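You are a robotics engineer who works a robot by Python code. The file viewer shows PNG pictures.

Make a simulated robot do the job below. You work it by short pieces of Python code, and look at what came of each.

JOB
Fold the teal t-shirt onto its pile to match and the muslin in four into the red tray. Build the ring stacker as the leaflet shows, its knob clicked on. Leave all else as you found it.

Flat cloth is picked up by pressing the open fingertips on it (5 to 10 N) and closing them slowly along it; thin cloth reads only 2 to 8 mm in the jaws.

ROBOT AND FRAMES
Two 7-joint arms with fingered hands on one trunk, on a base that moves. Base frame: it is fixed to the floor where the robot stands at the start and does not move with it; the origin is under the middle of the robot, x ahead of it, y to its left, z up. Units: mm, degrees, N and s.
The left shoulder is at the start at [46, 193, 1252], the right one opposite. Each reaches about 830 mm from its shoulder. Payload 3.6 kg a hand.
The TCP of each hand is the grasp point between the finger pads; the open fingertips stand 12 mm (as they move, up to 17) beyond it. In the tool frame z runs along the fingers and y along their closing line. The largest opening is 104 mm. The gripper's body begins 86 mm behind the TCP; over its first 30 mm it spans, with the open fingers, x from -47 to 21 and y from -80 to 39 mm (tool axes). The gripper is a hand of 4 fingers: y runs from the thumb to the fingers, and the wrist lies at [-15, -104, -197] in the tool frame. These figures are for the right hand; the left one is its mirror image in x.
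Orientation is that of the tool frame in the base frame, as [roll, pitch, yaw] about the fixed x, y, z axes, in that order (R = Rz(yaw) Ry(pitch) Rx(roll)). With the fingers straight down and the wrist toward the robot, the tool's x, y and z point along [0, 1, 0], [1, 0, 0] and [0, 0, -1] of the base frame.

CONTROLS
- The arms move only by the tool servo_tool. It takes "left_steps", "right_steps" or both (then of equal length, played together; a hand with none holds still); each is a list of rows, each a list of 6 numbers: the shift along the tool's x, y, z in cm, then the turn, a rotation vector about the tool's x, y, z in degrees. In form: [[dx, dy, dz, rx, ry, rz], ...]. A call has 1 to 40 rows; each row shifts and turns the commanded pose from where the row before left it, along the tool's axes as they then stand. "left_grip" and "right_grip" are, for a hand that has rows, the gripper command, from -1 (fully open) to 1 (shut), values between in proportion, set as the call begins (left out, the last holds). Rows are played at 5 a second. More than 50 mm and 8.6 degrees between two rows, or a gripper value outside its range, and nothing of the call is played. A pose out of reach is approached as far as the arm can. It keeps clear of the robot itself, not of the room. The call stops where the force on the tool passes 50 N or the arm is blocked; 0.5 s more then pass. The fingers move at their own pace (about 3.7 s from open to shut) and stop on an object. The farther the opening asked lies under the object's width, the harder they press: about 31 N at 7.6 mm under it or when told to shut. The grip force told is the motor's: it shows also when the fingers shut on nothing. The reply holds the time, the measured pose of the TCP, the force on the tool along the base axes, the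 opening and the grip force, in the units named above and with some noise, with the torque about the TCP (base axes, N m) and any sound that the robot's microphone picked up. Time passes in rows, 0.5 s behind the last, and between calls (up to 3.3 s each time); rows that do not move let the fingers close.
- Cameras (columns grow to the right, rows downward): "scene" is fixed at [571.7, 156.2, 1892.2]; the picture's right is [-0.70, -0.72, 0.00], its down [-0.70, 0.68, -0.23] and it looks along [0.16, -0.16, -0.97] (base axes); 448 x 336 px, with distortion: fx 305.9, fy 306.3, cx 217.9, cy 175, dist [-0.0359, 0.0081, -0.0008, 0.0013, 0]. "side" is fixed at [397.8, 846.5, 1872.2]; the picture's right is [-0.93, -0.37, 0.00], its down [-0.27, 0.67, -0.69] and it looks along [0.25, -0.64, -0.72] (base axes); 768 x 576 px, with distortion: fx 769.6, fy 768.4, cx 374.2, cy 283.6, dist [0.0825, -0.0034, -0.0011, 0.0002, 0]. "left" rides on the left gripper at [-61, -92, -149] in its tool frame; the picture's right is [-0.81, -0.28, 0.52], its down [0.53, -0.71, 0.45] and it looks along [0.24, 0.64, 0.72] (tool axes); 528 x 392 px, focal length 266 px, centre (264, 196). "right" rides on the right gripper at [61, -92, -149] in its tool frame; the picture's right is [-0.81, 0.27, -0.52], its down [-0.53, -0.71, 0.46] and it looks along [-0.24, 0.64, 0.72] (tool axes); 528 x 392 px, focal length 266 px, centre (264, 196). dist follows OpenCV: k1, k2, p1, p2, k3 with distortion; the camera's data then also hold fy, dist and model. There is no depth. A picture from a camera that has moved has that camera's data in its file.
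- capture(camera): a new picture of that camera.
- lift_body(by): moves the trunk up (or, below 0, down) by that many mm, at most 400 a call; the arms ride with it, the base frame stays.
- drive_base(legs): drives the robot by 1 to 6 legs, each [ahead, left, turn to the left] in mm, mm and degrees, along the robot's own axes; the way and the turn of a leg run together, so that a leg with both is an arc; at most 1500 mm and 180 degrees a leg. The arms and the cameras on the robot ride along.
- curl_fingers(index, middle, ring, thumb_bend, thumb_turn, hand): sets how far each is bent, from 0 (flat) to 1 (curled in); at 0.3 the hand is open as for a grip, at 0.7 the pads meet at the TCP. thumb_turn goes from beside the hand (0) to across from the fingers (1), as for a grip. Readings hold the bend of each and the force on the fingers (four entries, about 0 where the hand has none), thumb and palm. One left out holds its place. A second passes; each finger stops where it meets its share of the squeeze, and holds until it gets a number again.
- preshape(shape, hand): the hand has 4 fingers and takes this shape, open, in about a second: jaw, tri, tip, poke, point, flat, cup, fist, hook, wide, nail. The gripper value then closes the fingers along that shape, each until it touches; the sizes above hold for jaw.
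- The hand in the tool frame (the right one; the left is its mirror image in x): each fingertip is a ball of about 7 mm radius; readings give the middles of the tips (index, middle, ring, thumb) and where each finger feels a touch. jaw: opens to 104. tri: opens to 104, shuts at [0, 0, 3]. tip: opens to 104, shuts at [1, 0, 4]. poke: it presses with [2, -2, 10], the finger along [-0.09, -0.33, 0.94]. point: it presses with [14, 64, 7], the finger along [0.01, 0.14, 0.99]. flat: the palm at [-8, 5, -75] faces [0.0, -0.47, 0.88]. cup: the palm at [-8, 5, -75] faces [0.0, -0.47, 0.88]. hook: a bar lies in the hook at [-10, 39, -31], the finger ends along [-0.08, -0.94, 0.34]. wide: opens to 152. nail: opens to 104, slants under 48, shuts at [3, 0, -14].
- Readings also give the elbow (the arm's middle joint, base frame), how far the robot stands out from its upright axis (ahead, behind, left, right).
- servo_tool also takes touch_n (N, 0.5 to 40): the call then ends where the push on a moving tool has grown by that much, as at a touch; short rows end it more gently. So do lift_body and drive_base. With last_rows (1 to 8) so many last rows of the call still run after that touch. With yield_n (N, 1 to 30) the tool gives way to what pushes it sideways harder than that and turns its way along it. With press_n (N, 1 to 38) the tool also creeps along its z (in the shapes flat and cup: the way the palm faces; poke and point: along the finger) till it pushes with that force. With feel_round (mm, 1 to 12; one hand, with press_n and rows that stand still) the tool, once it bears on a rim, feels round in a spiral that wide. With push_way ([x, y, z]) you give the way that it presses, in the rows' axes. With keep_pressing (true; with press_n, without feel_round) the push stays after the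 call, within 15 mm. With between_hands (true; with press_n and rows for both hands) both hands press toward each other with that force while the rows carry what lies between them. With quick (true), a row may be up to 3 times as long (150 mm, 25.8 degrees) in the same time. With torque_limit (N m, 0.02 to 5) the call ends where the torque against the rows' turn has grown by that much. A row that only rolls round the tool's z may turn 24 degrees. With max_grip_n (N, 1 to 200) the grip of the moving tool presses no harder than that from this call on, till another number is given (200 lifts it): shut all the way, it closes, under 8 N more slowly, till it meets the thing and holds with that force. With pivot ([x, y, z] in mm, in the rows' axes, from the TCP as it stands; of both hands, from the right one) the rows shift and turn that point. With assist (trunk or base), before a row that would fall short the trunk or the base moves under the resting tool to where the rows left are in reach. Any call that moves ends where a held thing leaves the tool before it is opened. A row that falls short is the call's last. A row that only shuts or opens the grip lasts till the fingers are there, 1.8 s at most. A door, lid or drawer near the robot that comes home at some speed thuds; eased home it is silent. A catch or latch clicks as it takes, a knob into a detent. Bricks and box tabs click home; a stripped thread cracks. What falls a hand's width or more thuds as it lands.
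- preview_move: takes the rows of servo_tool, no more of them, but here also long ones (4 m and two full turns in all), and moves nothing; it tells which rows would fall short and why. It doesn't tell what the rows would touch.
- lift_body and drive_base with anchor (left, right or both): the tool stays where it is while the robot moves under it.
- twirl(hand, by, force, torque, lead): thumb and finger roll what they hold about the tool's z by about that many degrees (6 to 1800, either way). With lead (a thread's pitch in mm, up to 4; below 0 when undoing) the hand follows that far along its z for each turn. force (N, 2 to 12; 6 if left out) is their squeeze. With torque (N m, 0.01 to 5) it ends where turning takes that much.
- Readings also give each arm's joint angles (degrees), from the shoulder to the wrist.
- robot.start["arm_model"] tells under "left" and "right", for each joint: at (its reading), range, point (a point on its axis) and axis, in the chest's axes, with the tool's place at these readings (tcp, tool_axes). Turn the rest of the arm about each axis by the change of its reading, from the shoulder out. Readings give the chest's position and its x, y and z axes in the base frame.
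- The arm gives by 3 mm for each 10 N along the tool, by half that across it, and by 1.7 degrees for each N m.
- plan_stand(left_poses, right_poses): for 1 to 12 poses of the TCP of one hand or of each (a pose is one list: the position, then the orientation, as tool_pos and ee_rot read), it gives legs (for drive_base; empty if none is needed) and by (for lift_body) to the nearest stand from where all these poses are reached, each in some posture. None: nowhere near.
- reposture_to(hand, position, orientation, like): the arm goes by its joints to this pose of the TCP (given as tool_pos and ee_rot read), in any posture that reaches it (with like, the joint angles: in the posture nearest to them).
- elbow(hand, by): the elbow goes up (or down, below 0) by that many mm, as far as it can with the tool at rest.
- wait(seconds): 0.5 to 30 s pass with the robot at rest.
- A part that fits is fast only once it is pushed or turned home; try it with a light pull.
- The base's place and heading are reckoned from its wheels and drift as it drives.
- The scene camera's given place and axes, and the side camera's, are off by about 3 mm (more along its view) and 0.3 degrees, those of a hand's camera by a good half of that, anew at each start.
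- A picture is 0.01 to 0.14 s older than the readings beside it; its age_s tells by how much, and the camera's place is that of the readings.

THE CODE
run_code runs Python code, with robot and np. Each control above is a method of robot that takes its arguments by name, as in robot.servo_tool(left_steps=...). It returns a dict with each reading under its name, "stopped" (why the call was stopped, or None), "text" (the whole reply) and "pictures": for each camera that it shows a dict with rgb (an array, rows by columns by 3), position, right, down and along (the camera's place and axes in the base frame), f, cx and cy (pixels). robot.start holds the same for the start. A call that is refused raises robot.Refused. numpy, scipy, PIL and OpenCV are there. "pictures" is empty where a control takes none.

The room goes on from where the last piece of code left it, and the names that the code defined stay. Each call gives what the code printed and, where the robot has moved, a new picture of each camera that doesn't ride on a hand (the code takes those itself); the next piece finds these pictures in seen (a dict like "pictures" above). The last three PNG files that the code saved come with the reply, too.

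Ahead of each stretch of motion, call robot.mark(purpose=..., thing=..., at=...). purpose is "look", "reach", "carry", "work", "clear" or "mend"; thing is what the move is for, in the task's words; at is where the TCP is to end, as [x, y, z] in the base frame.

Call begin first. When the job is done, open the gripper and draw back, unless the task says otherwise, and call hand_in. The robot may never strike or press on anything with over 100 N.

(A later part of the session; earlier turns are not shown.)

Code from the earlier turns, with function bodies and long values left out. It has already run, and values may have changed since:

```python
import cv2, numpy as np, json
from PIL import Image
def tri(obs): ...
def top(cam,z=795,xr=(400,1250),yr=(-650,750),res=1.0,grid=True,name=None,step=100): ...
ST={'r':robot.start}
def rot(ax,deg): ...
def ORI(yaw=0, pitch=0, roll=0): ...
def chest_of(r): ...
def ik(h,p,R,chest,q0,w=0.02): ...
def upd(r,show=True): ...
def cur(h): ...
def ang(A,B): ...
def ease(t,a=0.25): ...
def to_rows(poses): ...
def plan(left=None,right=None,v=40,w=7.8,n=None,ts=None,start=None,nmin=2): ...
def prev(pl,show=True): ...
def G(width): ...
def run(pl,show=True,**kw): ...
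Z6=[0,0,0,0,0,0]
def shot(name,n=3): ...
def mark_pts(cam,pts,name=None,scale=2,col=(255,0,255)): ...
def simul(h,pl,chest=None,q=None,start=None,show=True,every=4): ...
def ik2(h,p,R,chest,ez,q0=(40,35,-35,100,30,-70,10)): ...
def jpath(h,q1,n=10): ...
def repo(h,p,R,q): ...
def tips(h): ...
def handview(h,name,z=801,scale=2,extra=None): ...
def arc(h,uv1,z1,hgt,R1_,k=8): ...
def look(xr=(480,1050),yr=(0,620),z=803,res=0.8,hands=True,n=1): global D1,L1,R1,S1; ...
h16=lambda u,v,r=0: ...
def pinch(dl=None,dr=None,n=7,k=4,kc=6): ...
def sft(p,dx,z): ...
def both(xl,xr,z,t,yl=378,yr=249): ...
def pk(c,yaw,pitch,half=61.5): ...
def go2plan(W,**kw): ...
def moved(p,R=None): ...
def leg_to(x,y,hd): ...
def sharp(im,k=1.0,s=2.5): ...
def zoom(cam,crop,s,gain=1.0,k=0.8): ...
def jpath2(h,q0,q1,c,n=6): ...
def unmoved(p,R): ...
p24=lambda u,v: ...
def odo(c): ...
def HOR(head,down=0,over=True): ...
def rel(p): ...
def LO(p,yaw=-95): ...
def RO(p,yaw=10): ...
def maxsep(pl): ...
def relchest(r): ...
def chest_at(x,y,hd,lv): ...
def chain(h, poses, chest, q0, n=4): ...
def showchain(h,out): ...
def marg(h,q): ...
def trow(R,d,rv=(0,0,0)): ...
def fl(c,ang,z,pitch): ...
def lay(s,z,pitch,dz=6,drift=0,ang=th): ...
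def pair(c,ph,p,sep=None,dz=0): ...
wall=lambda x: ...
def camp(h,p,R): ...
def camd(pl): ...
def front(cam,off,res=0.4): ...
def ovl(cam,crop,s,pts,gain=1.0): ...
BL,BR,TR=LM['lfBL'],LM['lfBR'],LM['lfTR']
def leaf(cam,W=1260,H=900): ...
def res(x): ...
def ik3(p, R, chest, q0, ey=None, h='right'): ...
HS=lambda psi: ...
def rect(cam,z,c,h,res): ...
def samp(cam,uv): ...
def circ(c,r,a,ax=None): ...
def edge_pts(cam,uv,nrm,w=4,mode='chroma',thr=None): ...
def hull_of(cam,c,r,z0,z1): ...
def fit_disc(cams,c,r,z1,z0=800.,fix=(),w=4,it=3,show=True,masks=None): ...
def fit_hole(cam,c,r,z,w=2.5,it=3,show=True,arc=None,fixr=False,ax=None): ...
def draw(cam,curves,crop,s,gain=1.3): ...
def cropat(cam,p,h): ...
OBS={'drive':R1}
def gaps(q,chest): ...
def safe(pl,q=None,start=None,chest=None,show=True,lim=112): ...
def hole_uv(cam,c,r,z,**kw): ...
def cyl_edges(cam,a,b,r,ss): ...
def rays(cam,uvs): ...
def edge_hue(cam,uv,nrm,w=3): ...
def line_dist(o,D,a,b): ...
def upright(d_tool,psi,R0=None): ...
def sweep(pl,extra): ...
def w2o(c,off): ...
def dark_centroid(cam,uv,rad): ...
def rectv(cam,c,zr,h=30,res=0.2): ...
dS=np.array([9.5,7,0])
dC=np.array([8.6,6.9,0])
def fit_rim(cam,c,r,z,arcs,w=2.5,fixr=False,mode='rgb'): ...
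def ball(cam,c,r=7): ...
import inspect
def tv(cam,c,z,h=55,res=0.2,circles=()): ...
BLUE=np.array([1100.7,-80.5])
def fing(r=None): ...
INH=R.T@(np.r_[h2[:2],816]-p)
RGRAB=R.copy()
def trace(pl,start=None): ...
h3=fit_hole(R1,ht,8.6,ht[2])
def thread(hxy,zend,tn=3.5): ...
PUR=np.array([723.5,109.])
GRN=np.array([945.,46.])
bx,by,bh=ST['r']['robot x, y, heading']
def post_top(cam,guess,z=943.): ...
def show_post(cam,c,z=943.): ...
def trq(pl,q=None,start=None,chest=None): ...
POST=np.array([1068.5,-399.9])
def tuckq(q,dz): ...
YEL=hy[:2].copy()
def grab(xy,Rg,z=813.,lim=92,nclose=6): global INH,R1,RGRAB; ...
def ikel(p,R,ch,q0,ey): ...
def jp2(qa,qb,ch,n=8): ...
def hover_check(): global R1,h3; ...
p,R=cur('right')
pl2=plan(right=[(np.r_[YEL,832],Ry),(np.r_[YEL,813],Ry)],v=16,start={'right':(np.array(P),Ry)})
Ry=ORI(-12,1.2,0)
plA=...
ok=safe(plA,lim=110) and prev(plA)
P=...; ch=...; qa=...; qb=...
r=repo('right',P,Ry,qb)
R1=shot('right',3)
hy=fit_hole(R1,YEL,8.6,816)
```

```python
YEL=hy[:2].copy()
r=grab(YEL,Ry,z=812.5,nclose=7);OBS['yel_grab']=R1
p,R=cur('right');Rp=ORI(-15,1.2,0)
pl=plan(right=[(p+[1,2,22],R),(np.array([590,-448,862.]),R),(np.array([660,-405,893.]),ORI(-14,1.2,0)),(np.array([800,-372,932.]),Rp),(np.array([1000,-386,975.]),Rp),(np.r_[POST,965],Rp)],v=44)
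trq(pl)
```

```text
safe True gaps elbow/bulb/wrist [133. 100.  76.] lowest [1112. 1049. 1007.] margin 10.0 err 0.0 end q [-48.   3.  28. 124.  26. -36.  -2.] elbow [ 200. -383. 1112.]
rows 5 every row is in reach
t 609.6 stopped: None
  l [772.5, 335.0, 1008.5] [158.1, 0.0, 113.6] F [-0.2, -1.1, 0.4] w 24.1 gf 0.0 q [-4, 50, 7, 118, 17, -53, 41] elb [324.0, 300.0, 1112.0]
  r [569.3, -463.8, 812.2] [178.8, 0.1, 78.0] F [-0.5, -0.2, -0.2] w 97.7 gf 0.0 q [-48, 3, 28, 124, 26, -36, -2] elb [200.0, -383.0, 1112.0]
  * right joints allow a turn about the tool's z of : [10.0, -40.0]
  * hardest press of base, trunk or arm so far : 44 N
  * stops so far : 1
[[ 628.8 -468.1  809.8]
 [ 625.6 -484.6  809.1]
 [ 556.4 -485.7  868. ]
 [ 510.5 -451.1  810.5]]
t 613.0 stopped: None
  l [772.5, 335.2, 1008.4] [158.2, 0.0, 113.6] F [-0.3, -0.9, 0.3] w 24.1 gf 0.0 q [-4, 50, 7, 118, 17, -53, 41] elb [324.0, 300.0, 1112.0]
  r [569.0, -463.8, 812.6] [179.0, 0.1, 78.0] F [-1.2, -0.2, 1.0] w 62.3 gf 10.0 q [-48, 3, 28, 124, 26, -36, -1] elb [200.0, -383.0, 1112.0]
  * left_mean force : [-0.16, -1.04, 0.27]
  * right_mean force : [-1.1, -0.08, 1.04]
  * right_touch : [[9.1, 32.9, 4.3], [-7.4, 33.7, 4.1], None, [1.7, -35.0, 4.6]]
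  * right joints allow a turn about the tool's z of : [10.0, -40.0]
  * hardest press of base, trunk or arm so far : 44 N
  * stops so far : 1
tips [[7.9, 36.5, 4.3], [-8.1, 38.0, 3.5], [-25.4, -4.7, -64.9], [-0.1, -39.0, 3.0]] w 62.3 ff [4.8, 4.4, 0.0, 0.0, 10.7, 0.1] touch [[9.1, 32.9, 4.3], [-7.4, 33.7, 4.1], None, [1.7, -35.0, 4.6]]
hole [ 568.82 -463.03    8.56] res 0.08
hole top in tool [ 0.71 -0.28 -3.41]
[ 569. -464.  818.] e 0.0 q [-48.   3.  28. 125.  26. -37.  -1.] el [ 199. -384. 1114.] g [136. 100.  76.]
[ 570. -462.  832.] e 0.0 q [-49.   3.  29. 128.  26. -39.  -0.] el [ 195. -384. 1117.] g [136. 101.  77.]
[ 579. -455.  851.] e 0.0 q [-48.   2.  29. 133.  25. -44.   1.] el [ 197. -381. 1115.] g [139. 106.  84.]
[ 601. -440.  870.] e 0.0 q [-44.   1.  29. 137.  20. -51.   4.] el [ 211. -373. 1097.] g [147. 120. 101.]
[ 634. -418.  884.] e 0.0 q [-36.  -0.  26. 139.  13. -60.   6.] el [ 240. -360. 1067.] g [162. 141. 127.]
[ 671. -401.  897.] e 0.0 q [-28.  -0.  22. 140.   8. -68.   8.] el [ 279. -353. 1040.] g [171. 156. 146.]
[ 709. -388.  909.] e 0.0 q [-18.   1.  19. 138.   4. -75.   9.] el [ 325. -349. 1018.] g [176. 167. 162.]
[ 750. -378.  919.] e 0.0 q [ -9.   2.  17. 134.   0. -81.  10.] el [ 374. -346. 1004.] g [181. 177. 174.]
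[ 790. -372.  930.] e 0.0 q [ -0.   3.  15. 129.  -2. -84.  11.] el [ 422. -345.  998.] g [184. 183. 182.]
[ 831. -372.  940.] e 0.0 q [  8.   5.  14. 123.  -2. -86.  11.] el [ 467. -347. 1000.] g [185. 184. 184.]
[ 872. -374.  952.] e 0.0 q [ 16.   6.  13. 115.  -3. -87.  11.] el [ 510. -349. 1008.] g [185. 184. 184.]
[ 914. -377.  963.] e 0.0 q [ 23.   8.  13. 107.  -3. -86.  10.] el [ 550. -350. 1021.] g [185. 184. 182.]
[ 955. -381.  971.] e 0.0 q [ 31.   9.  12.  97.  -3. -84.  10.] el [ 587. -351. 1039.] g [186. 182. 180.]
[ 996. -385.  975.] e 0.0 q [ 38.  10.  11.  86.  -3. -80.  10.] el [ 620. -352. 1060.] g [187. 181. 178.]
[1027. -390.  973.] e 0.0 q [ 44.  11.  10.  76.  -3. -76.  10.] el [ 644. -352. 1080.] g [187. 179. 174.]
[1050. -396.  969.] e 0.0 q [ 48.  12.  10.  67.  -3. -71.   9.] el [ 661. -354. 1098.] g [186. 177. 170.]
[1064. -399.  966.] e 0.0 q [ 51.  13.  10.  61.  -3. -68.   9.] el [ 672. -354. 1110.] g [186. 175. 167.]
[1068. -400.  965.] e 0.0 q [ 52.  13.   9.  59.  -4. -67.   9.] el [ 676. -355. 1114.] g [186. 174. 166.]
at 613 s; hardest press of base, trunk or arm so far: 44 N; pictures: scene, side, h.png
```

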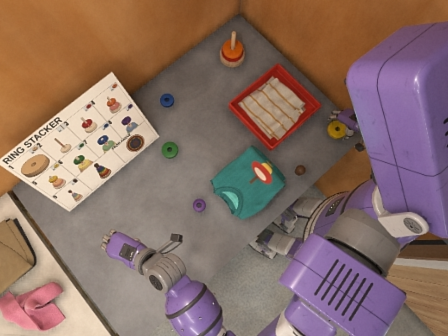

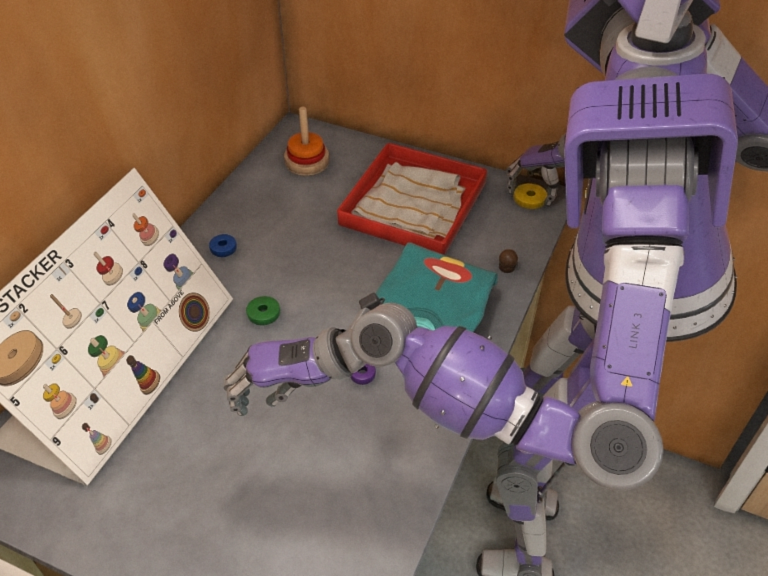

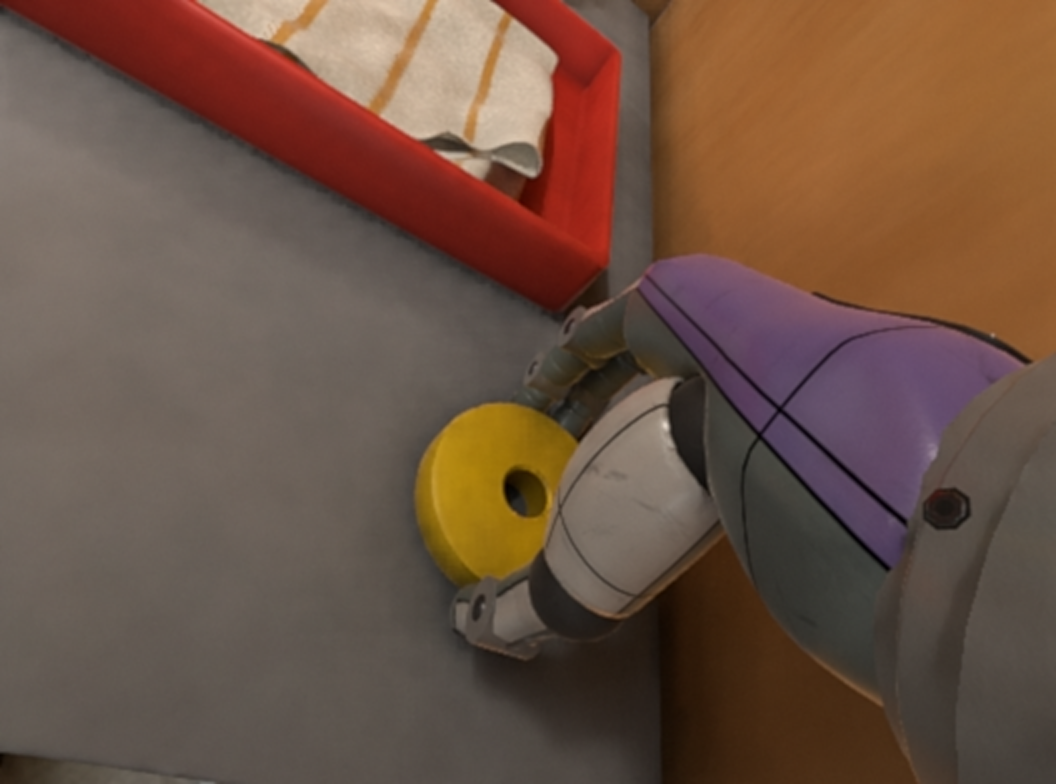

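```python
def at_post(z,yaw=-15):
    # orientation that keeps the ring level, TCP such that the hole is on the post axis
    y0=np.degrees(np.arctan2(RGRAB[1,1],RGRAB[0,1]));Rp=rot([0,0,1],yaw-y0)@RGRAB
    return np.r_[POST-(Rp@INH)[:2],z],Rp
pe,Rp=at_post(965)
pl=plan(right=[(p+[1,2,22],R),(np.array([590,-448,862.]),R),(np.array([660,-408,893.]),ORI(-14,1.2,0)),(np.array([800,-380,932.]),Rp),(np.array([1000,-390,975.]),Rp),(pe,Rp)],v=44)
robot.mark(purpose='carry',thing='yellow ring',at=[1068.5,-399.9,876.])
if safe(pl) and prev(pl):
    r=run(pl);fing();hover_check()
```

```text
safe True gaps elbow/bulb/wrist [136. 100.  76.] lowest [ 999. 1053. 1013.] margin 5.0 err 0.0 end q [ 52.  13.   9.  59.  -3. -67.  10.] elbow [ 676. -357. 1116.]
rows 18 every row is in reach
t 617.0 stopped: None
  l [772.6, 335.1, 1008.4] [158.2, 0.0, 113.6] F [-0.4, -1.2, 0.5] w 24.1 gf 0.0 q [-4, 50, 7, 118, 17, -53, 41] elb [324.0, 300.0, 1112.0]
  r [1068.4, -398.9, 966.6] [179.0, 0.1, 75.1] F [-0.7, -0.1, -0.7] w 62.3 gf 9.8 q [52, 18, -1, 59, 4, -67, 16] elb [674.0, -378.0, 1119.0]
  * right_touch : [[8.3, 32.6, 3.7], [-7.4, 33.9, 4.2], None, [0.7, -33.4, 2.8]]
  * right joints allow a turn about the tool's z of : [50.0, -50.0]
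  * hardest press of base, trunk or arm so far : 44 N
  * stops so far : 1
tips [[7.9, 36.5, 4.3], [-9.2, 39.1, 3.9], [-25.4, -4.7, -64.9], [-0.1, -39.0, 3.0]] w 62.3 ff [4.8, 4.4, 0.0, 0.1, 9.0, 0.1] touch [[8.3, 32.6, 3.7], [-7.4, 33.9, 4.2], None, [0.7, -33.4, 2.8]]
hole [1068.14 -397.98    8.66] res 0.09
expected [1068.26 -398.12  970.  ] post [1068.5 -399.9]
base [1069.66 -399.66   50.  ]
at 617 s; hardest press of base, trunk or arm so far: 44 N; pictures: scene, side, h.png, v.png
```

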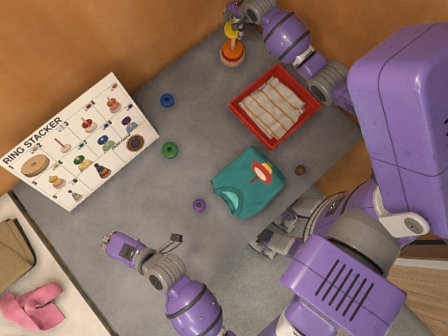

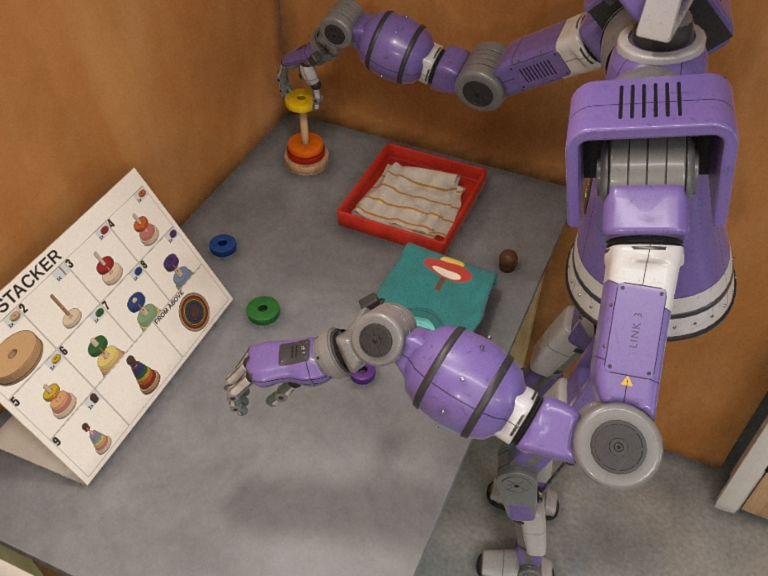

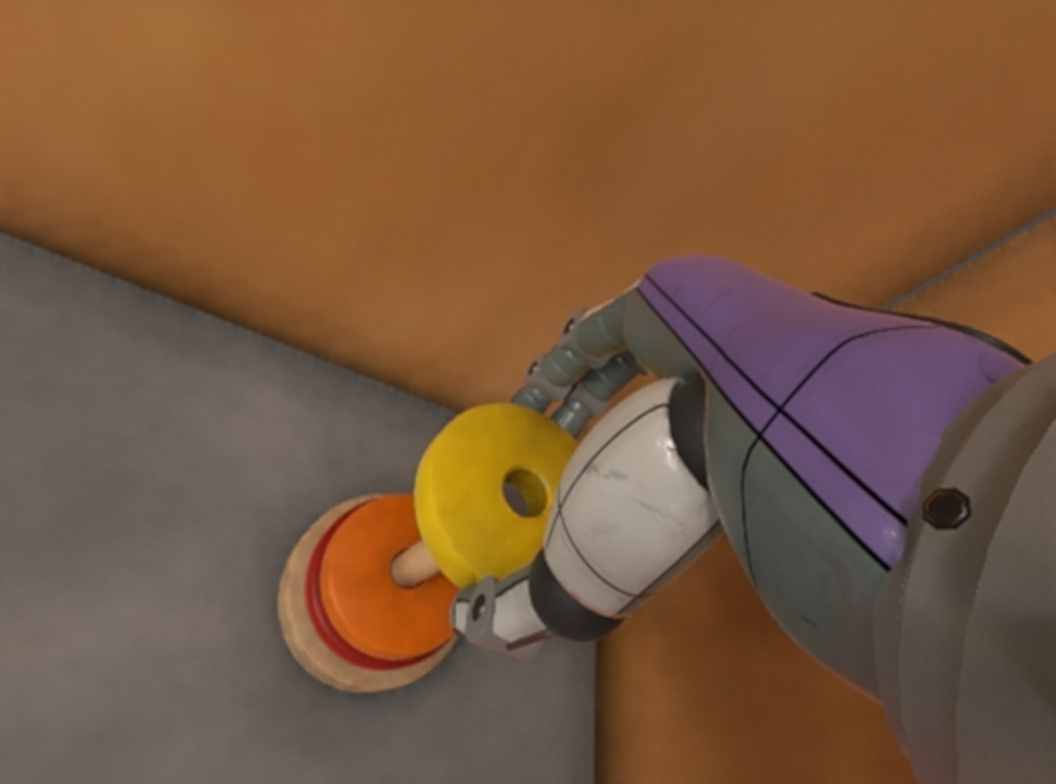

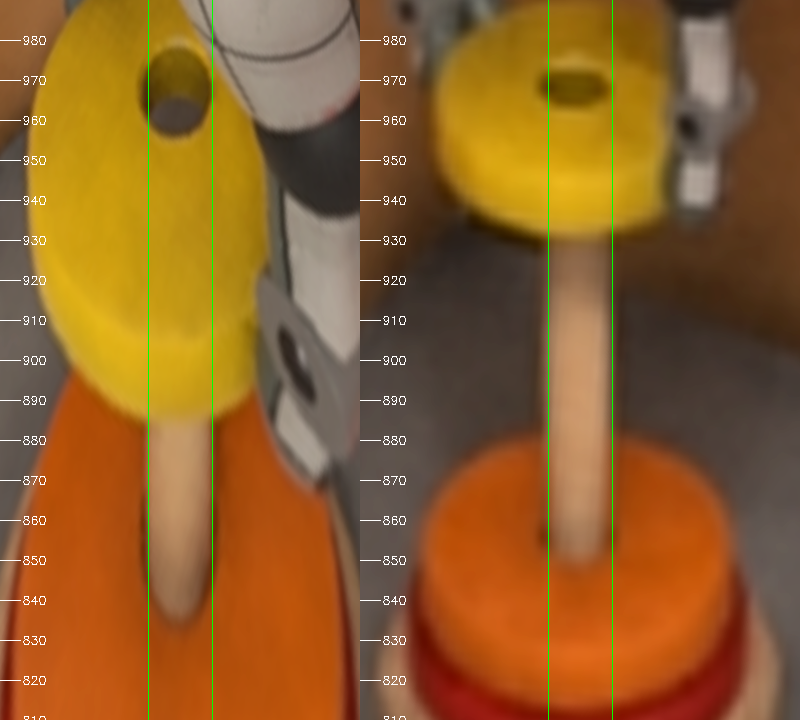

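```python
r=thread(h3[:2],869,tn=3.0)
R1=shot('right',3)
Image.fromarray(cv2.resize(R1['rgb'],None,fx=2,fy=2,interpolation=cv2.INTER_CUBIC)).save('h.png')
D1=shot('side',4);S1=shot('scene',4);Do=w2o(D1,dS);So=w2o(S1,dC)
Image.fromarray(np.hstack([top(c,z=816,xr=(650,1200),yr=(-200,250),res=0.6,step=50) for c in (So,Do)])).save('t1.png')
```

```text
safe True gaps elbow/bulb/wrist [162. 164. 166.] lowest [1115. 1087. 1064.] margin 13.0 err 0.0 end q [ 53.  16.  -2.  38.   2. -47.  16.] elbow [ 678. -367. 1121.]
t 621.9 stopped: None
  l [772.5, 335.1, 1008.5] [158.1, 0.0, 113.6] F [-0.1, -1.2, 0.7] w 24.1 gf 0.0 q [-4, 50, 7, 118, 17, -53, 41] elb [324.0, 300.0, 1112.0]
  r [1069.0, -401.5, 868.7] [178.9, 0.1, 75.2] F [-0.6, -0.3, 0.2] w 62.3 gf 10.3 q [53, 16, -2, 38, 2, -47, 16] elb [678.0, -367.0, 1121.0]
  * right_touch : [[8.3, 33.1, 3.7], [-7.6, 33.9, 4.1], None, [0.2, -33.8, 3.2]]
  * right joints allow a turn about the tool's z of : [30.0, -30.0]
  * hardest press of base, trunk or arm so far : 44 N
  * stops so far : 1
tips [[7.9, 36.5, 4.3], [-9.2, 39.1, 3.9], [-24.9, -3.9, -66.4], [-0.1, -39.0, 3.0]] w 62.3 ff [4.8, 4.5, 0.1, 0.0, 9.2, 0.0] touch [[8.3, 33.1, 3.7], [-7.6, 33.9, 4.1], None, [0.2, -33.8, 3.2]]
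at 622 s; hardest press of base, trunk or arm so far: 44 N; pictures: scene, side, h.png, t1.png
```

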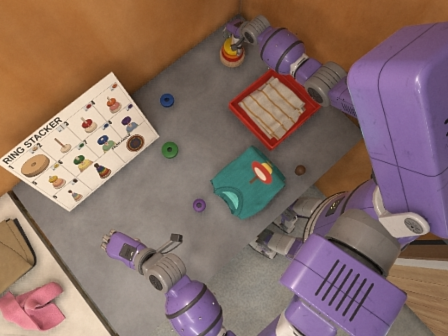

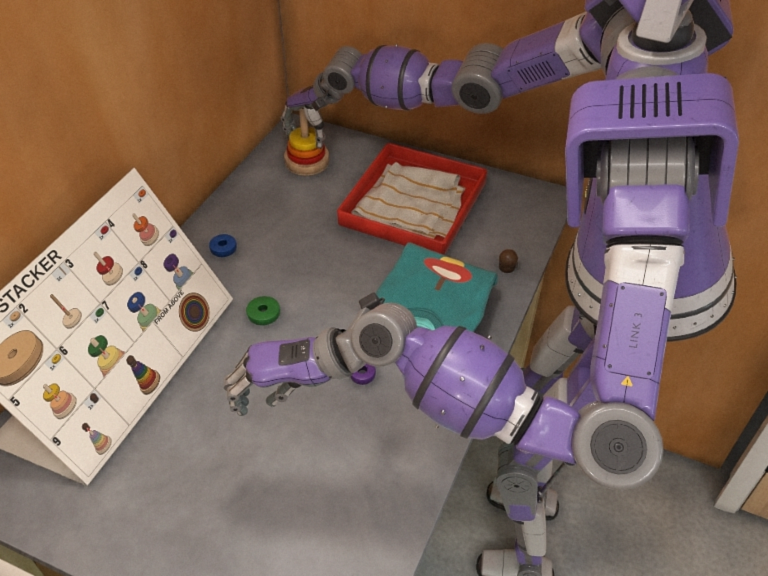

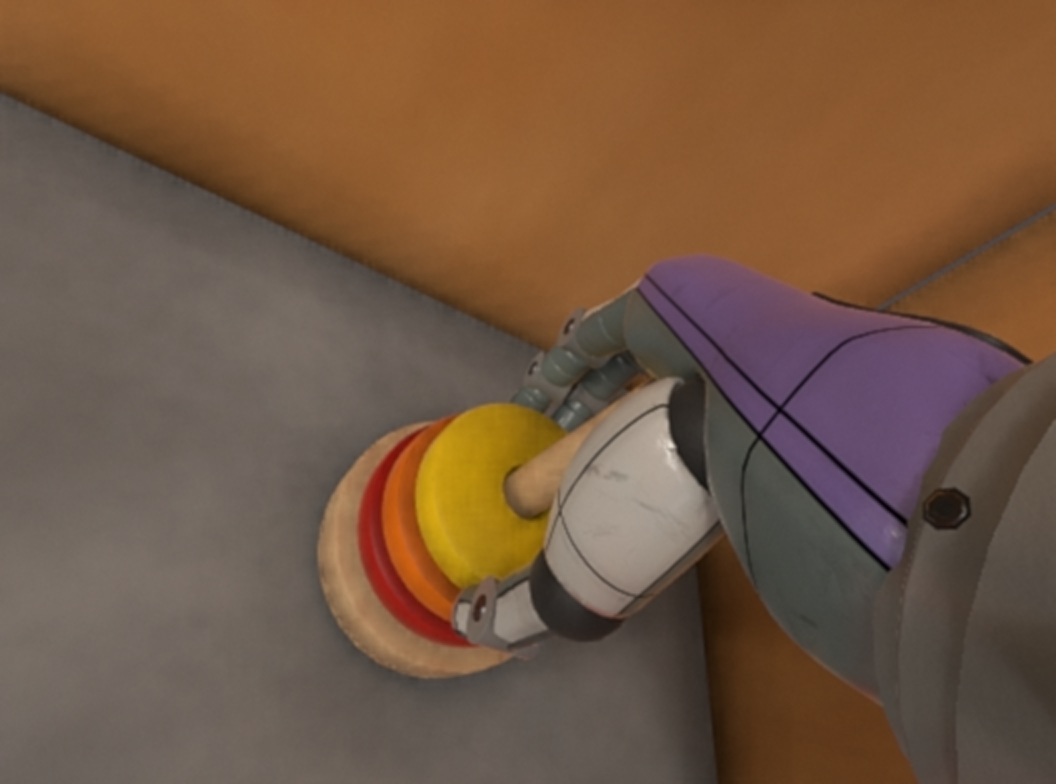

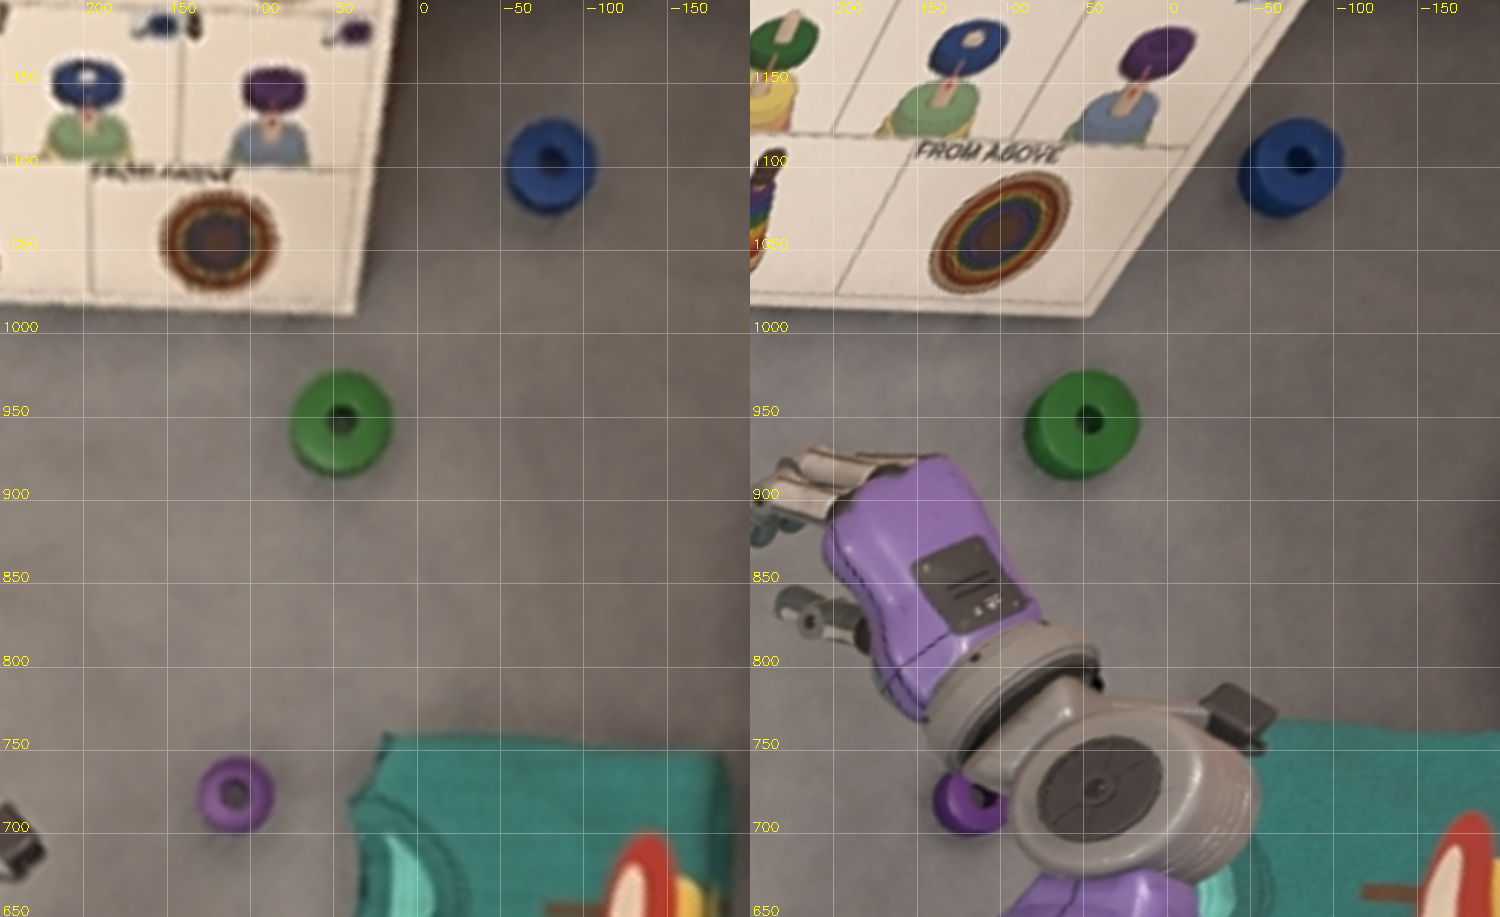

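```python
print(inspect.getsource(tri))
TR=tri([So,Do],[(115,72.5),(135,168.5)]);BR=tri([So,Do],[(159,137),(232.5,298.5)]);BL=tri([So,Do],[(69,211.5),(87,485)]);print(TR,BR,BL)
GRN=np.array([947.,45.5]);PUR=np.array([723.,109.])
def chest_z(z):
    Z=[1173,1259,1271,1308,1314];A=[55,26,20.8,-7,-14.5];Tt=[28.5,19.3,17.3,9.4,7.5]
    return chest_at(bx,by,bh,(np.interp(z,Z,A),z,np.interp(z,Z,Tt)))
for cz in (1250,1225,1200):
  ch=chest_z(cz);print('chest',cz)
  for nm,P,yaws in (('post',POST,(-15,)),('grn',GRN,(10,30,50)),('blue',BLUE,(0,15,30)),('pur',PUR,(30,50,70))):
    for yaw in yaws:
      o=[];q=np.array([55,10,-15,70,0,-70,20.])
      for z in ((965,885) if nm=='post' else (813,880)):
        q,e=ik('right',np.r_[P,z],ORI(yaw,1.2,0),ch,q);g=gaps(q,ch)
        o.append(f"z{z} e{e:.0f} q{q.round().astype(int)} el{g[3].round().astype(int)}")
      print('  ',nm,yaw,' | '.join(o))
```

```text
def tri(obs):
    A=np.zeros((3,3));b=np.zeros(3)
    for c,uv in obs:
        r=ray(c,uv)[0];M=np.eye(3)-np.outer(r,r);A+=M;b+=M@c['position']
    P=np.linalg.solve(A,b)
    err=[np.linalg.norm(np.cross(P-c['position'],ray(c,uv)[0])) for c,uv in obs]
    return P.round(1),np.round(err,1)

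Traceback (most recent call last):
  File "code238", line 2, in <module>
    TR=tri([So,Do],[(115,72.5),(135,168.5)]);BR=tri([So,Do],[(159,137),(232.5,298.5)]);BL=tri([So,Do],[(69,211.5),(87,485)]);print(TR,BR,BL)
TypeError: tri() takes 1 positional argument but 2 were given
at 622 s; hardest press of base, trunk or arm so far: 44 N; pictures: none, as the robot has not moved
```

```python
TR=tri([(So,(115,72.5)),(Do,(135,168.5))]);BR=tri([(So,(159,137)),(Do,(232.5,298.5))]);BL=tri([(So,(69,211.5)),(Do,(87,485))]);print(TR,BR,BL)
GRN=np.array([947.,45.5]);PUR=np.array([723.,109.])
def chest_z(z):
    Z=[1173,1259,1271,1308,1314];A=[55,26,20.8,-7,-14.5];Tt=[28.5,19.3,17.3,9.4,7.5]
    return chest_at(bx,by,bh,(np.interp(z,Z,A),z,np.interp(z,Z,Tt)))
for cz in (1250,1225,1200):
  ch=chest_z(cz);print('chest',cz)
  for nm,P,yaws in (('post',POST,(-15,)),('grn',GRN,(10,30,50)),('blue',BLUE,(0,15,30)),('pur',PUR,(30,50,70))):
    for yaw in yaws:
      o=[];q=np.array([55,10,-15,70,0,-70,20.])
      for z in ((965,885) if nm=='post' else (813,880)):
        q,e=ik('right',np.r_[P,z],ORI(yaw,1.2,0),ch,q);g=gaps(q,ch)
        o.append(f"z{z} e{e:.0f} q{q.round().astype(int)} el{g[3].round().astype(int)}")
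      print('  ',nm,yaw,' | '.join(o))
```

```text
(array([1167.9,   25.4, 1054.8]), array([3.8, 3.8])) (array([1014. ,   39.7,  807.1]), array([1.3, 1.3])) (array([1032. ,  457.7,  803.1]), array([0.3, 0.3]))
chest 1250
   post -15 z965 e0 q[ 60  23  -1  80   9 -83  18] el[ 696 -400 1041] | z885 e0 q[ 55  21  -1  73   7 -71  19] el[ 677 -394 1019]
   grn 10 z813 e0 q[ 52 -16 -32  62 -18 -65  38] el[ 633 -187 1003] | z880 e0 q[ 54 -16 -31  73 -16 -77  33] el[ 640 -184 1010]
   grn 30 z813 e0 q[ 52 -10 -32  65   0 -60  14] el[ 643 -213  999] | z880 e0 q[ 55 -11 -31  75   1 -72  13] el[ 653 -211 1006]
   grn 50 z813 e0 q[ 56  -7 -31  62  20 -58 -12] el[ 662 -227 1007] | z880 e0 q[ 58  -7 -30  72  20 -70  -9] el[ 672 -229 1014]
   blue 0 z813 e5 q[ 82 -10 -37  11   4 -39  41] el[ 740 -201 1120] | z880 e0 q[ 78  -3 -36  38   6 -59  38] el[ 741 -238 1097]
   blue 15 z813 e3 q[ 82  -8 -21  11   8 -34  11] el[ 745 -214 1120] | z880 e0 q[ 75  -4 -21  40   7 -56  12] el[ 735 -239 1085]
   blue 30 z813 e7 q[ 82  -5 -26  11  32 -34 -18] el[ 750 -227 1120] | z880 e0 q[ 78   0 -28  36  28 -52  -7] el[ 747 -256 1100]
   pur 30 z813 e0 q[ 28 -12 -55  93 -22 -76  34] el[ 516 -214  948] | z880 e0 q[ 30 -15 -55 102 -21 -87  29] el[ 523 -197  956]
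   pur 50 z813 e0 q[ 32  -7 -55  96  -4 -71  16] el[ 545 -240  946] | z880 e0 q[ 35  -9 -54 104  -3 -84  14] el[ 557 -224  954]
   pur 70 z813 e0 q[ 38  -3 -55  94  16 -68  -4] el[ 580 -256  953] | z880 e0 q[ 42  -5 -53 103  17 -80  -1] el[ 595 -243  962]
chest 1225
   post -15 z965 e0 q[ 64  24   0  83   9 -88  17] el[ 707 -402 1020] | z885 e0 q[ 57  22   0  78   8 -76  18] el[ 684 -397  994]
   grn 10 z813 e0 q[ 53 -15 -32  69 -17 -71  36] el[ 637 -189  973] | z880 e0 q[ 56 -16 -31  78 -16 -82  32] el[ 647 -182  984]
   grn 30 z813 e0 q[ 54 -10 -32  72   0 -66  14] el[ 649 -215  970] | z880 e0 q[ 58 -10 -31  80   1 -77  14] el[ 662 -210  981]
   grn 50 z813 e0 q[ 58  -6 -32  69  19 -64 -10] el[ 668 -232  978] | z880 e0 q[ 61  -6 -31  77  20 -75  -7] el[ 682 -230  989]
   blue 0 z813 e0 q[ 76  -8 -20  33  -9 -53  34] el[ 734 -217 1056] | z880 e0 q[ 76  -7 -19  48  -7 -66  30] el[ 734 -225 1052]
   blue 15 z813 e0 q[ 75  -5 -18  36   4 -50  11] el[ 735 -233 1050] | z880 e0 q[ 75  -4 -18  50   5 -63  11] el[ 736 -240 1048]
   blue 30 z813 e0 q[ 78  -4 -14  30  18 -47 -14] el[ 745 -239 1062] | z880 e0 q[ 77  -3 -14  46  16 -62 -10] el[ 743 -248 1056]
   pur 30 z813 e0 q[ 31 -13 -56  98 -22 -81  33] el[ 523 -211  923] | z880 e0 q[ 33 -17 -56 106 -22 -92  28] el[ 533 -188  933]
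   pur 50 z813 e0 q[ 35  -7 -55 101  -4 -76  16] el[ 553 -236  921] | z880 e0 q[ 39 -11 -54 108  -3 -89  15] el[ 567 -215  931]
   pur 70 z813 e0 q[ 41  -3 -55  99  16 -73  -2] el[ 588 -253  928] | z880 e0 q[ 45  -6 -53 106  17 -85   0] el[ 606 -236  939]
chest 1200
   post -15 z965 e0 q[ 68  24   0  86  10 -93  17] el[ 719 -403 1000] | z885 e0 q[ 60  23   0  83   8 -81  18] el[ 692 -400  970]
   grn 10 z813 e0 q[ 56 -15 -33  75 -17 -76  35] el[ 643 -188  946] | z880 e0 q[ 59 -17 -31  82 -16 -87  31] el[ 657 -178  961]
   grn 30 z813 e0 q[ 57  -9 -33  78   0 -72  14] el[ 656 -216  942] | z880 e0 q[ 61 -11 -31  85   2 -83  14] el[ 672 -208  958]
   grn 50 z813 e0 q[ 60  -6 -32  75  19 -69  -7] el[ 676 -234  950] | z880 e0 q[ 64  -6 -31  82  20 -80  -5] el[ 692 -230  966]
   blue 0 z813 e0 q[ 75  -7 -20  46  -8 -61  32] el[ 733 -224 1013] | z880 e0 q[ 77  -6 -19  56  -7 -73  29] el[ 740 -227 1021]
   blue 15 z813 e0 q[ 75  -4 -19  47   4 -58  12] el[ 735 -241 1009] | z880 e0 q[ 77  -3 -18  57   5 -69  12] el[ 743 -244 1018]
   blue 30 z813 e0 q[ 77  -2 -17  44  18 -56 -10] el[ 743 -250 1017] | z880 e0 q[ 78  -1 -17  54  17 -68  -7] el[ 750 -254 1025]
   pur 30 z813 e0 q[ 34 -13 -57 102 -22 -86  32] el[ 531 -205  899] | z880 e0 q[ 37 -18 -57 109 -22 -97  28] el[ 543 -178  912]
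   pur 50 z813 e0 q[ 38  -8 -56 105  -4 -82  16] el[ 562 -230  897] | z880 e0 q[ 42 -12 -54 111  -3 -94  15] el[ 578 -205  909]
   pur 70 z813 e0 q[ 44  -4 -55 104  15 -79  -1] el[ 598 -248  903] | z880 e0 q[ 49  -7 -53 110  17 -90   2] el[ 617 -226  917]
at 622 s; hardest press of base, trunk or arm so far: 44 N; pictures: none, as the robot has not moved
```

```python
p,R=cur('right');Rg=ORI(28,1.2,0)
plA=plan(right=[(p+[0,0,50],R),(p+[-1,2,96],R),(np.array([1045,-330,982.]),ORI(-10,1.2,0)),(np.array([975,-100,978.]),ORI(14,1.2,0)),(np.r_[GRN+[-4,-3],965],Rg)],v=44)
print(trace(plA).round())
ok=safe(plA) and prev(plA)
if ok:
    robot.mark(purpose='clear',thing='yellow ring',at=[1068.5,-399.9,965.])
    r=run({'right_steps':[Z6]*2},right_grip=G(84));fing()
    if r['right_gripper_width']>72:
        robot.mark(purpose='reach',thing='green ring',at=[947.,45.5,813.])
        r=run(plA)
        if not r['stopped']:
            r=upd(robot.lift_body(by=-89));print(r['chest position']);fing()
        R1=shot('right',3);OBS['grn_hover']=R1
        Image.fromarray(cv2.resize(R1['rgb'],None,fx=2,fy=2,interpolation=cv2.INTER_CUBIC)).save('h.png')
        hg=fit_hole(R1,GRN,8.6,816)
        Image.fromarray(tv(R1,hg,816,h=110,res=0.3,circles=[hg])).save('t1.png')
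```

```text
[[1069. -402.  872.]
 [1069. -402.  882.]
 [1069. -402.  899.]
 [1069. -401.  923.]
 [1068. -400.  957.]
 [1064. -387.  973.]
 [1051. -347.  981.]
 [1039. -312.  982.]
 [1028. -278.  982.]
 [1018. -245.  981.]
 [1007. -211.  981.]
 [ 996. -177.  980.]
 [ 986. -142.  979.]
 [ 977. -108.  978.]
 [ 968.  -74.  977.]
 [ 960.  -40.  974.]
 [ 954.  -10.  971.]
 [ 949.   13.  969.]
 [ 946.   29.  967.]
 [ 944.   39.  965.]
 [ 943.   42.  965.]]
safe True gaps elbow/bulb/wrist [162. 164. 165.] lowest [1073. 1088. 1067.] margin 10.0 err 0.0 end q [ 49. -13. -27.  65.   1. -70.  13.] elbow [ 635. -202. 1102.]
rows 21 every row is in reach
t 623.3 stopped: None
  l [772.5, 335.1, 1008.4] [158.2, 0.0, 113.6] F [-0.4, -1.2, 0.4] w 24.1 gf 0.0 q [-4, 50, 7, 118, 17, -53, 41] elb [324.0, 300.0, 1112.0]
  r [1069.0, -401.3, 868.5] [178.9, 0.1, 75.2] F [-0.5, -0.4, -0.2] w 84.1 gf 0.0 q [53, 16, -2, 38, 2, -47, 16] elb [678.0, -367.0, 1121.0]
  * left_mean force : [-0.33, -1.21, 0.58]
  * right_mean force : [-0.5, -0.44, 0.09]
  * right joints allow a turn about the tool's z of : [30.0, -30.0]
  * hardest press of base, trunk or arm so far : 44 N
  * stops so far : 1
tips [[8.9, 47.5, 4.2], [-8.9, 49.3, 4.5], [-24.8, -7.0, -56.0], [-0.2, -49.9, 2.6]] w 84.1 ff [0.0, 0.0, 0.0, 0.0, 0.0, 0.0] touch [[8.3, 33.1, 3.7], [-7.6, 33.9, 4.1], None, [0.2, -33.8, 3.2]]
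t 628.0 stopped: None
  l [772.5, 335.1, 1008.4] [158.2, 0.0, 113.6] F [-0.1, -0.8, 0.4] w 24.1 gf 0.1 q [-4, 50, 7, 118, 17, -53, 41] elb [324.0, 300.0, 1112.0]
  r [944.1, 42.9, 964.3] [178.9, 0.3, 117.9] F [-0.8, -0.2, -0.4] w 84.1 gf 0.1 q [58, -2, -50, 65, 18, -67, 29] elb [677.0, -246.0, 1127.0]
  * right joints allow a turn about the tool's z of : [60.0, -60.0]
  * hardest press of base, trunk or arm so far : 44 N
  * stops so far : 1
t 629.6 stopped: None
  l [773.1, 335.3, 921.1] [158.1, 0.1, 113.5] F [-0.4, -0.8, -0.1] w 24.1 gf 0.0 q [1, 40, 22, 128, 21, -56, 29] elb [331.0, 268.0, 990.0]
  r [943.7, 42.9, 876.5] [179.0, 0.1, 117.9] F [-0.6, 0.0, -0.5] w 84.1 gf 0.1 q [59, -8, -35, 82, 2, -79, 19] elb [669.0, -221.0, 976.0]
  * hardest press of base, trunk or arm so far : 44 N
  * stops so far : 1
[438.6, -122.6, 1222.2]
tips [[8.9, 47.5, 4.2], [-8.9, 49.3, 4.5], [-24.8, -7.0, -56.0], [-0.2, -49.9, 2.6]] w 84.1 ff [0.0, 0.0, 0.0, 0.0, 0.0, 0.0] touch [[8.3, 33.1, 3.7], [-7.6, 33.9, 4.1], None, [0.2, -33.8, 3.2]]
hole [943.49  45.31   8.77] res 0.12
at 630 s; hardest press of base, trunk or arm so far: 44 N; pictures: scene, side, h.png, t1.png
```

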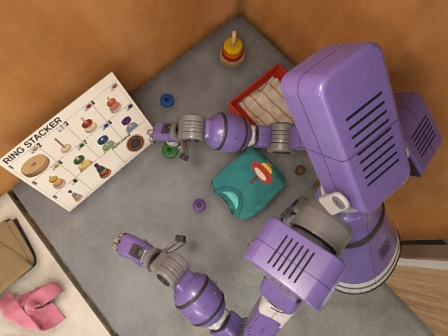

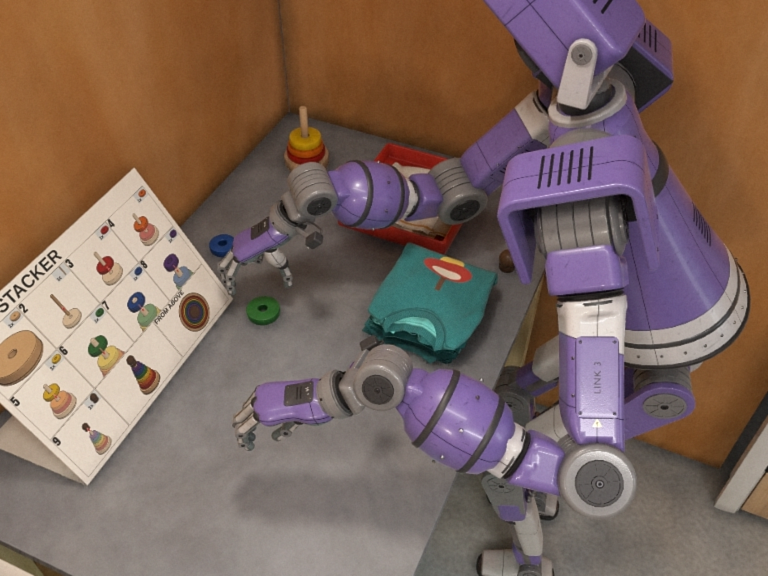

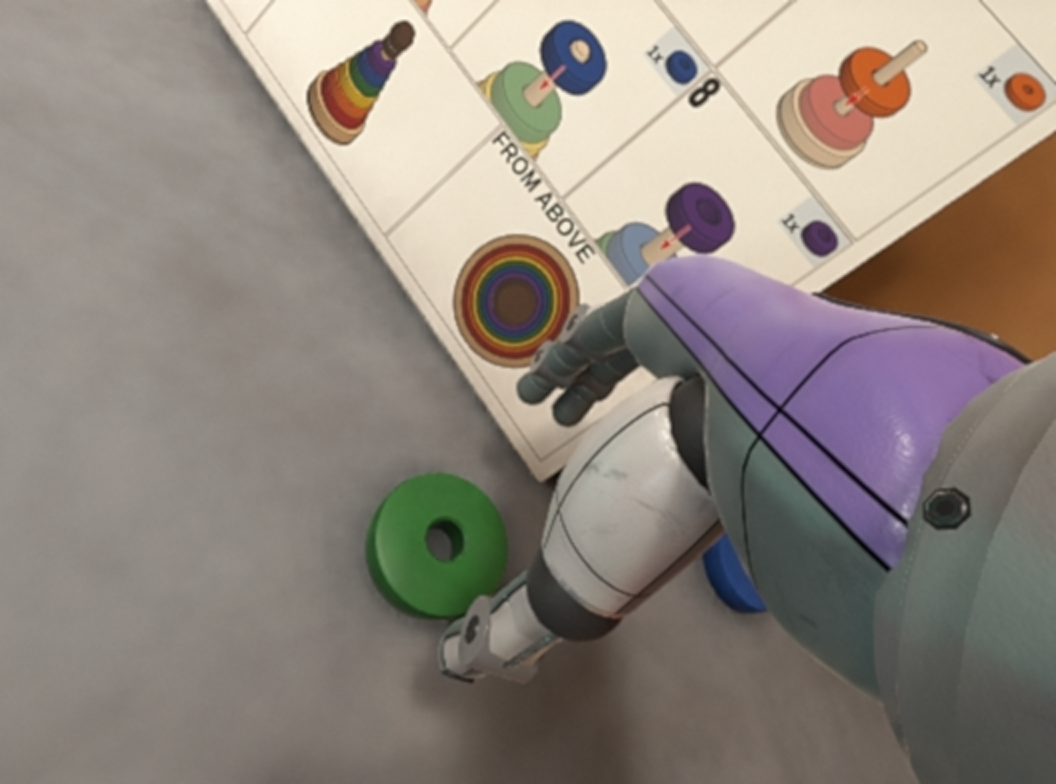

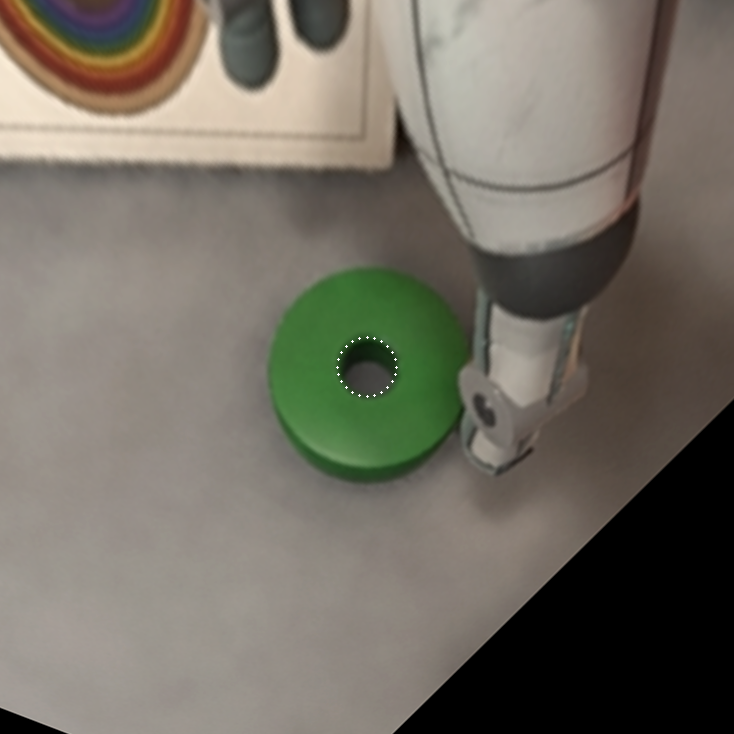

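```python
GRN=hg[:2].copy()
r=grab(GRN,Rg,z=812.8,lim=112,nclose=6);OBS['grn_grab']=R1
p,R=cur('right')
pe,Rp=at_post(965)
pl=plan(right=[(p+[-1,-1,35],R),(np.array([955,-30,905.]),ORI(20,1.2,0)),(np.array([1010,-220,962.]),ORI(0,1.2,0)),(np.array([1050,-340,974.]),ORI(-12,1.2,0)),(pe,Rp)],v=44)
trq(pl)
```

```text
safe True gaps elbow/bulb/wrist [315. 444. 528.] lowest [ 964.  990. 1008.] margin 15.0 err 0.0 end q [ 55.  -8. -36.  75.   0. -68.  20.] elbow [ 656. -224.  964.]
rows 6 every row is in reach
t 631.3 stopped: None
  l [772.6, 335.2, 919.6] [158.2, 0.0, 113.5] F [-0.1, -0.9, 0.2] w 24.1 gf 0.1 q [1, 40, 22, 128, 21, -56, 29] elb [331.0, 268.0, 990.0]
  r [943.6, 46.1, 812.4] [178.6, -0.1, 118.0] F [-0.3, -0.1, 2.2] w 84.2 gf 0.1 q [61, -1, -48, 74, 8, -67, 31] elb [684.0, -251.0, 979.0]
  * right_touch : [None, None, None, [2.5, -55.5, 10.6]]
  * right joints allow a turn about the tool's z of : [70.0, -80.0]
  * hardest press of base, trunk or arm so far : 44 N
  * stops so far : 1
[[981.4  76.3 809.4]
 [991.4  61.4 809.1]
 [947.9  20.2 868.2]
 [899.   21.6 808.1]]
t 634.0 stopped: None
  l [772.4, 335.2, 919.8] [158.2, 0.0, 113.5] F [-0.1, -1.1, 0.3] w 24.1 gf 0.1 q [1, 40, 22, 128, 21, -56, 29] elb [331.0, 268.0, 990.0]
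  r [942.9, 44.7, 813.1] [178.8, -0.1, 118.0] F [-2.0, -0.8, 3.9] w 52.0 gf 9.9 q [61, -1, -48, 75, 8, -67, 30] elb [684.0, -252.0, 979.0]
  * left_mean force : [-0.02, -1.0, 0.28]
  * right_mean force : [-2.03, -0.81, 4.12]
  * right_touch : [[7.7, 25.8, 4.3], [-6.4, 25.0, 3.9], None, [2.4, -37.7, 6.2]]
  * right joints allow a turn about the tool's z of : [70.0, -80.0]
  * hardest press of base, trunk or arm so far : 44 N
  * stops so far : 1
tips [[7.5, 29.6, 3.9], [-8.8, 29.5, 3.8], [-24.8, -5.1, -65.0], [0.1, -40.2, 3.5]] w 52.0 ff [4.3, 4.2, 0.0, 0.1, 12.7, 0.0] touch [[7.7, 25.8, 4.3], [-6.4, 25.0, 3.9], None, [2.4, -37.7, 6.2]]
hole [944.84  43.34   8.47] res 0.31
hole top in tool [-2.11  1.13 -2.88]
[943.  45. 818.] e 0.0 q [ 62.  -1. -48.  75.   9. -68.  30.] el [ 685. -252.  979.] g [289. 433. 529.]
[942.  44. 832.] e 0.0 q [ 62.  -1. -48.  78.   9. -71.  30.] el [ 688. -253.  982.] g [288. 432. 528.]
[942.  43. 851.] e 0.0 q [ 63.  -0. -47.  80.  10. -74.  30.] el [ 692. -254.  985.] g [288. 432. 528.]
[944.  28. 873.] e 0.0 q [ 63.   1. -46.  85.  10. -79.  32.] el [ 696. -261.  987.] g [280. 422. 516.]
[951.  -9. 895.] e 0.0 q [ 63.   5. -43.  91.  11. -84.  32.] el [ 699. -284.  986.] g [258. 394. 485.]
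[958. -44. 911.] e 0.0 q [ 63.   8. -40.  96.  12. -88.  33.] el [ 701. -303.  987.] g [238. 369. 456.]
[967. -78. 925.] e 0.0 q [ 63.  11. -37.  99.  13. -91.  33.] el [ 704. -321.  989.] g [221. 346. 429.]
[ 977. -114.  938.] e 0.0 q [ 63.  15. -34. 101.  14. -93.  34.] el [ 705. -339.  993.] g [203. 321. 400.]
[ 988. -150.  948.] e 0.0 q [ 63.  18. -30. 102.  15. -94.  34.] el [ 707. -357.  997.] g [185. 297. 371.]
[1000. -187.  956.] e 0.0 q [ 63.  21. -27. 102.  16. -95.  34.] el [ 707. -374. 1002.] g [168. 272. 341.]
[1011. -224.  963.] e 0.0 q [ 64.  23. -24. 101.  17. -95.  34.] el [ 707. -390. 1007.] g [152. 248. 312.]
[1023. -260.  968.] e 0.0 q [ 64.  26. -21.  99.  18. -95.  33.] el [ 707. -404. 1013.] g [138. 225. 283.]
[1036. -297.  972.] e 0.0 q [ 64.  28. -19.  97.  18. -94.  33.] el [ 707. -417. 1020.] g [125. 202. 254.]
[1048. -333.  974.] e 0.0 q [ 65.  31. -17.  93.  19. -92.  32.] el [ 708. -428. 1027.] g [113. 181. 226.]
[1057. -361.  972.] e 0.0 q [ 65.  32. -15.  90.  20. -90.  31.] el [ 707. -438. 1032.] g [104. 162. 201.]
[1063. -381.  969.] e 0.0 q [ 65.  33. -14.  87.  20. -88.  30.] el [ 706. -444. 1035.] g [ 98. 149. 183.]
[1067. -394.  966.] e 0.0 q [ 65.  34. -14.  86.  20. -87.  29.] el [ 705. -447. 1037.] g [ 95. 141. 172.]
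[1068. -398.  965.] e 0.0 q [ 65.  34. -13.  85.  21. -86.  29.] el [ 705. -448. 1038.] g [ 94. 139. 168.]
at 634 s; hardest press of base, trunk or arm so far: 44 N; pictures: scene, side, h.png
```

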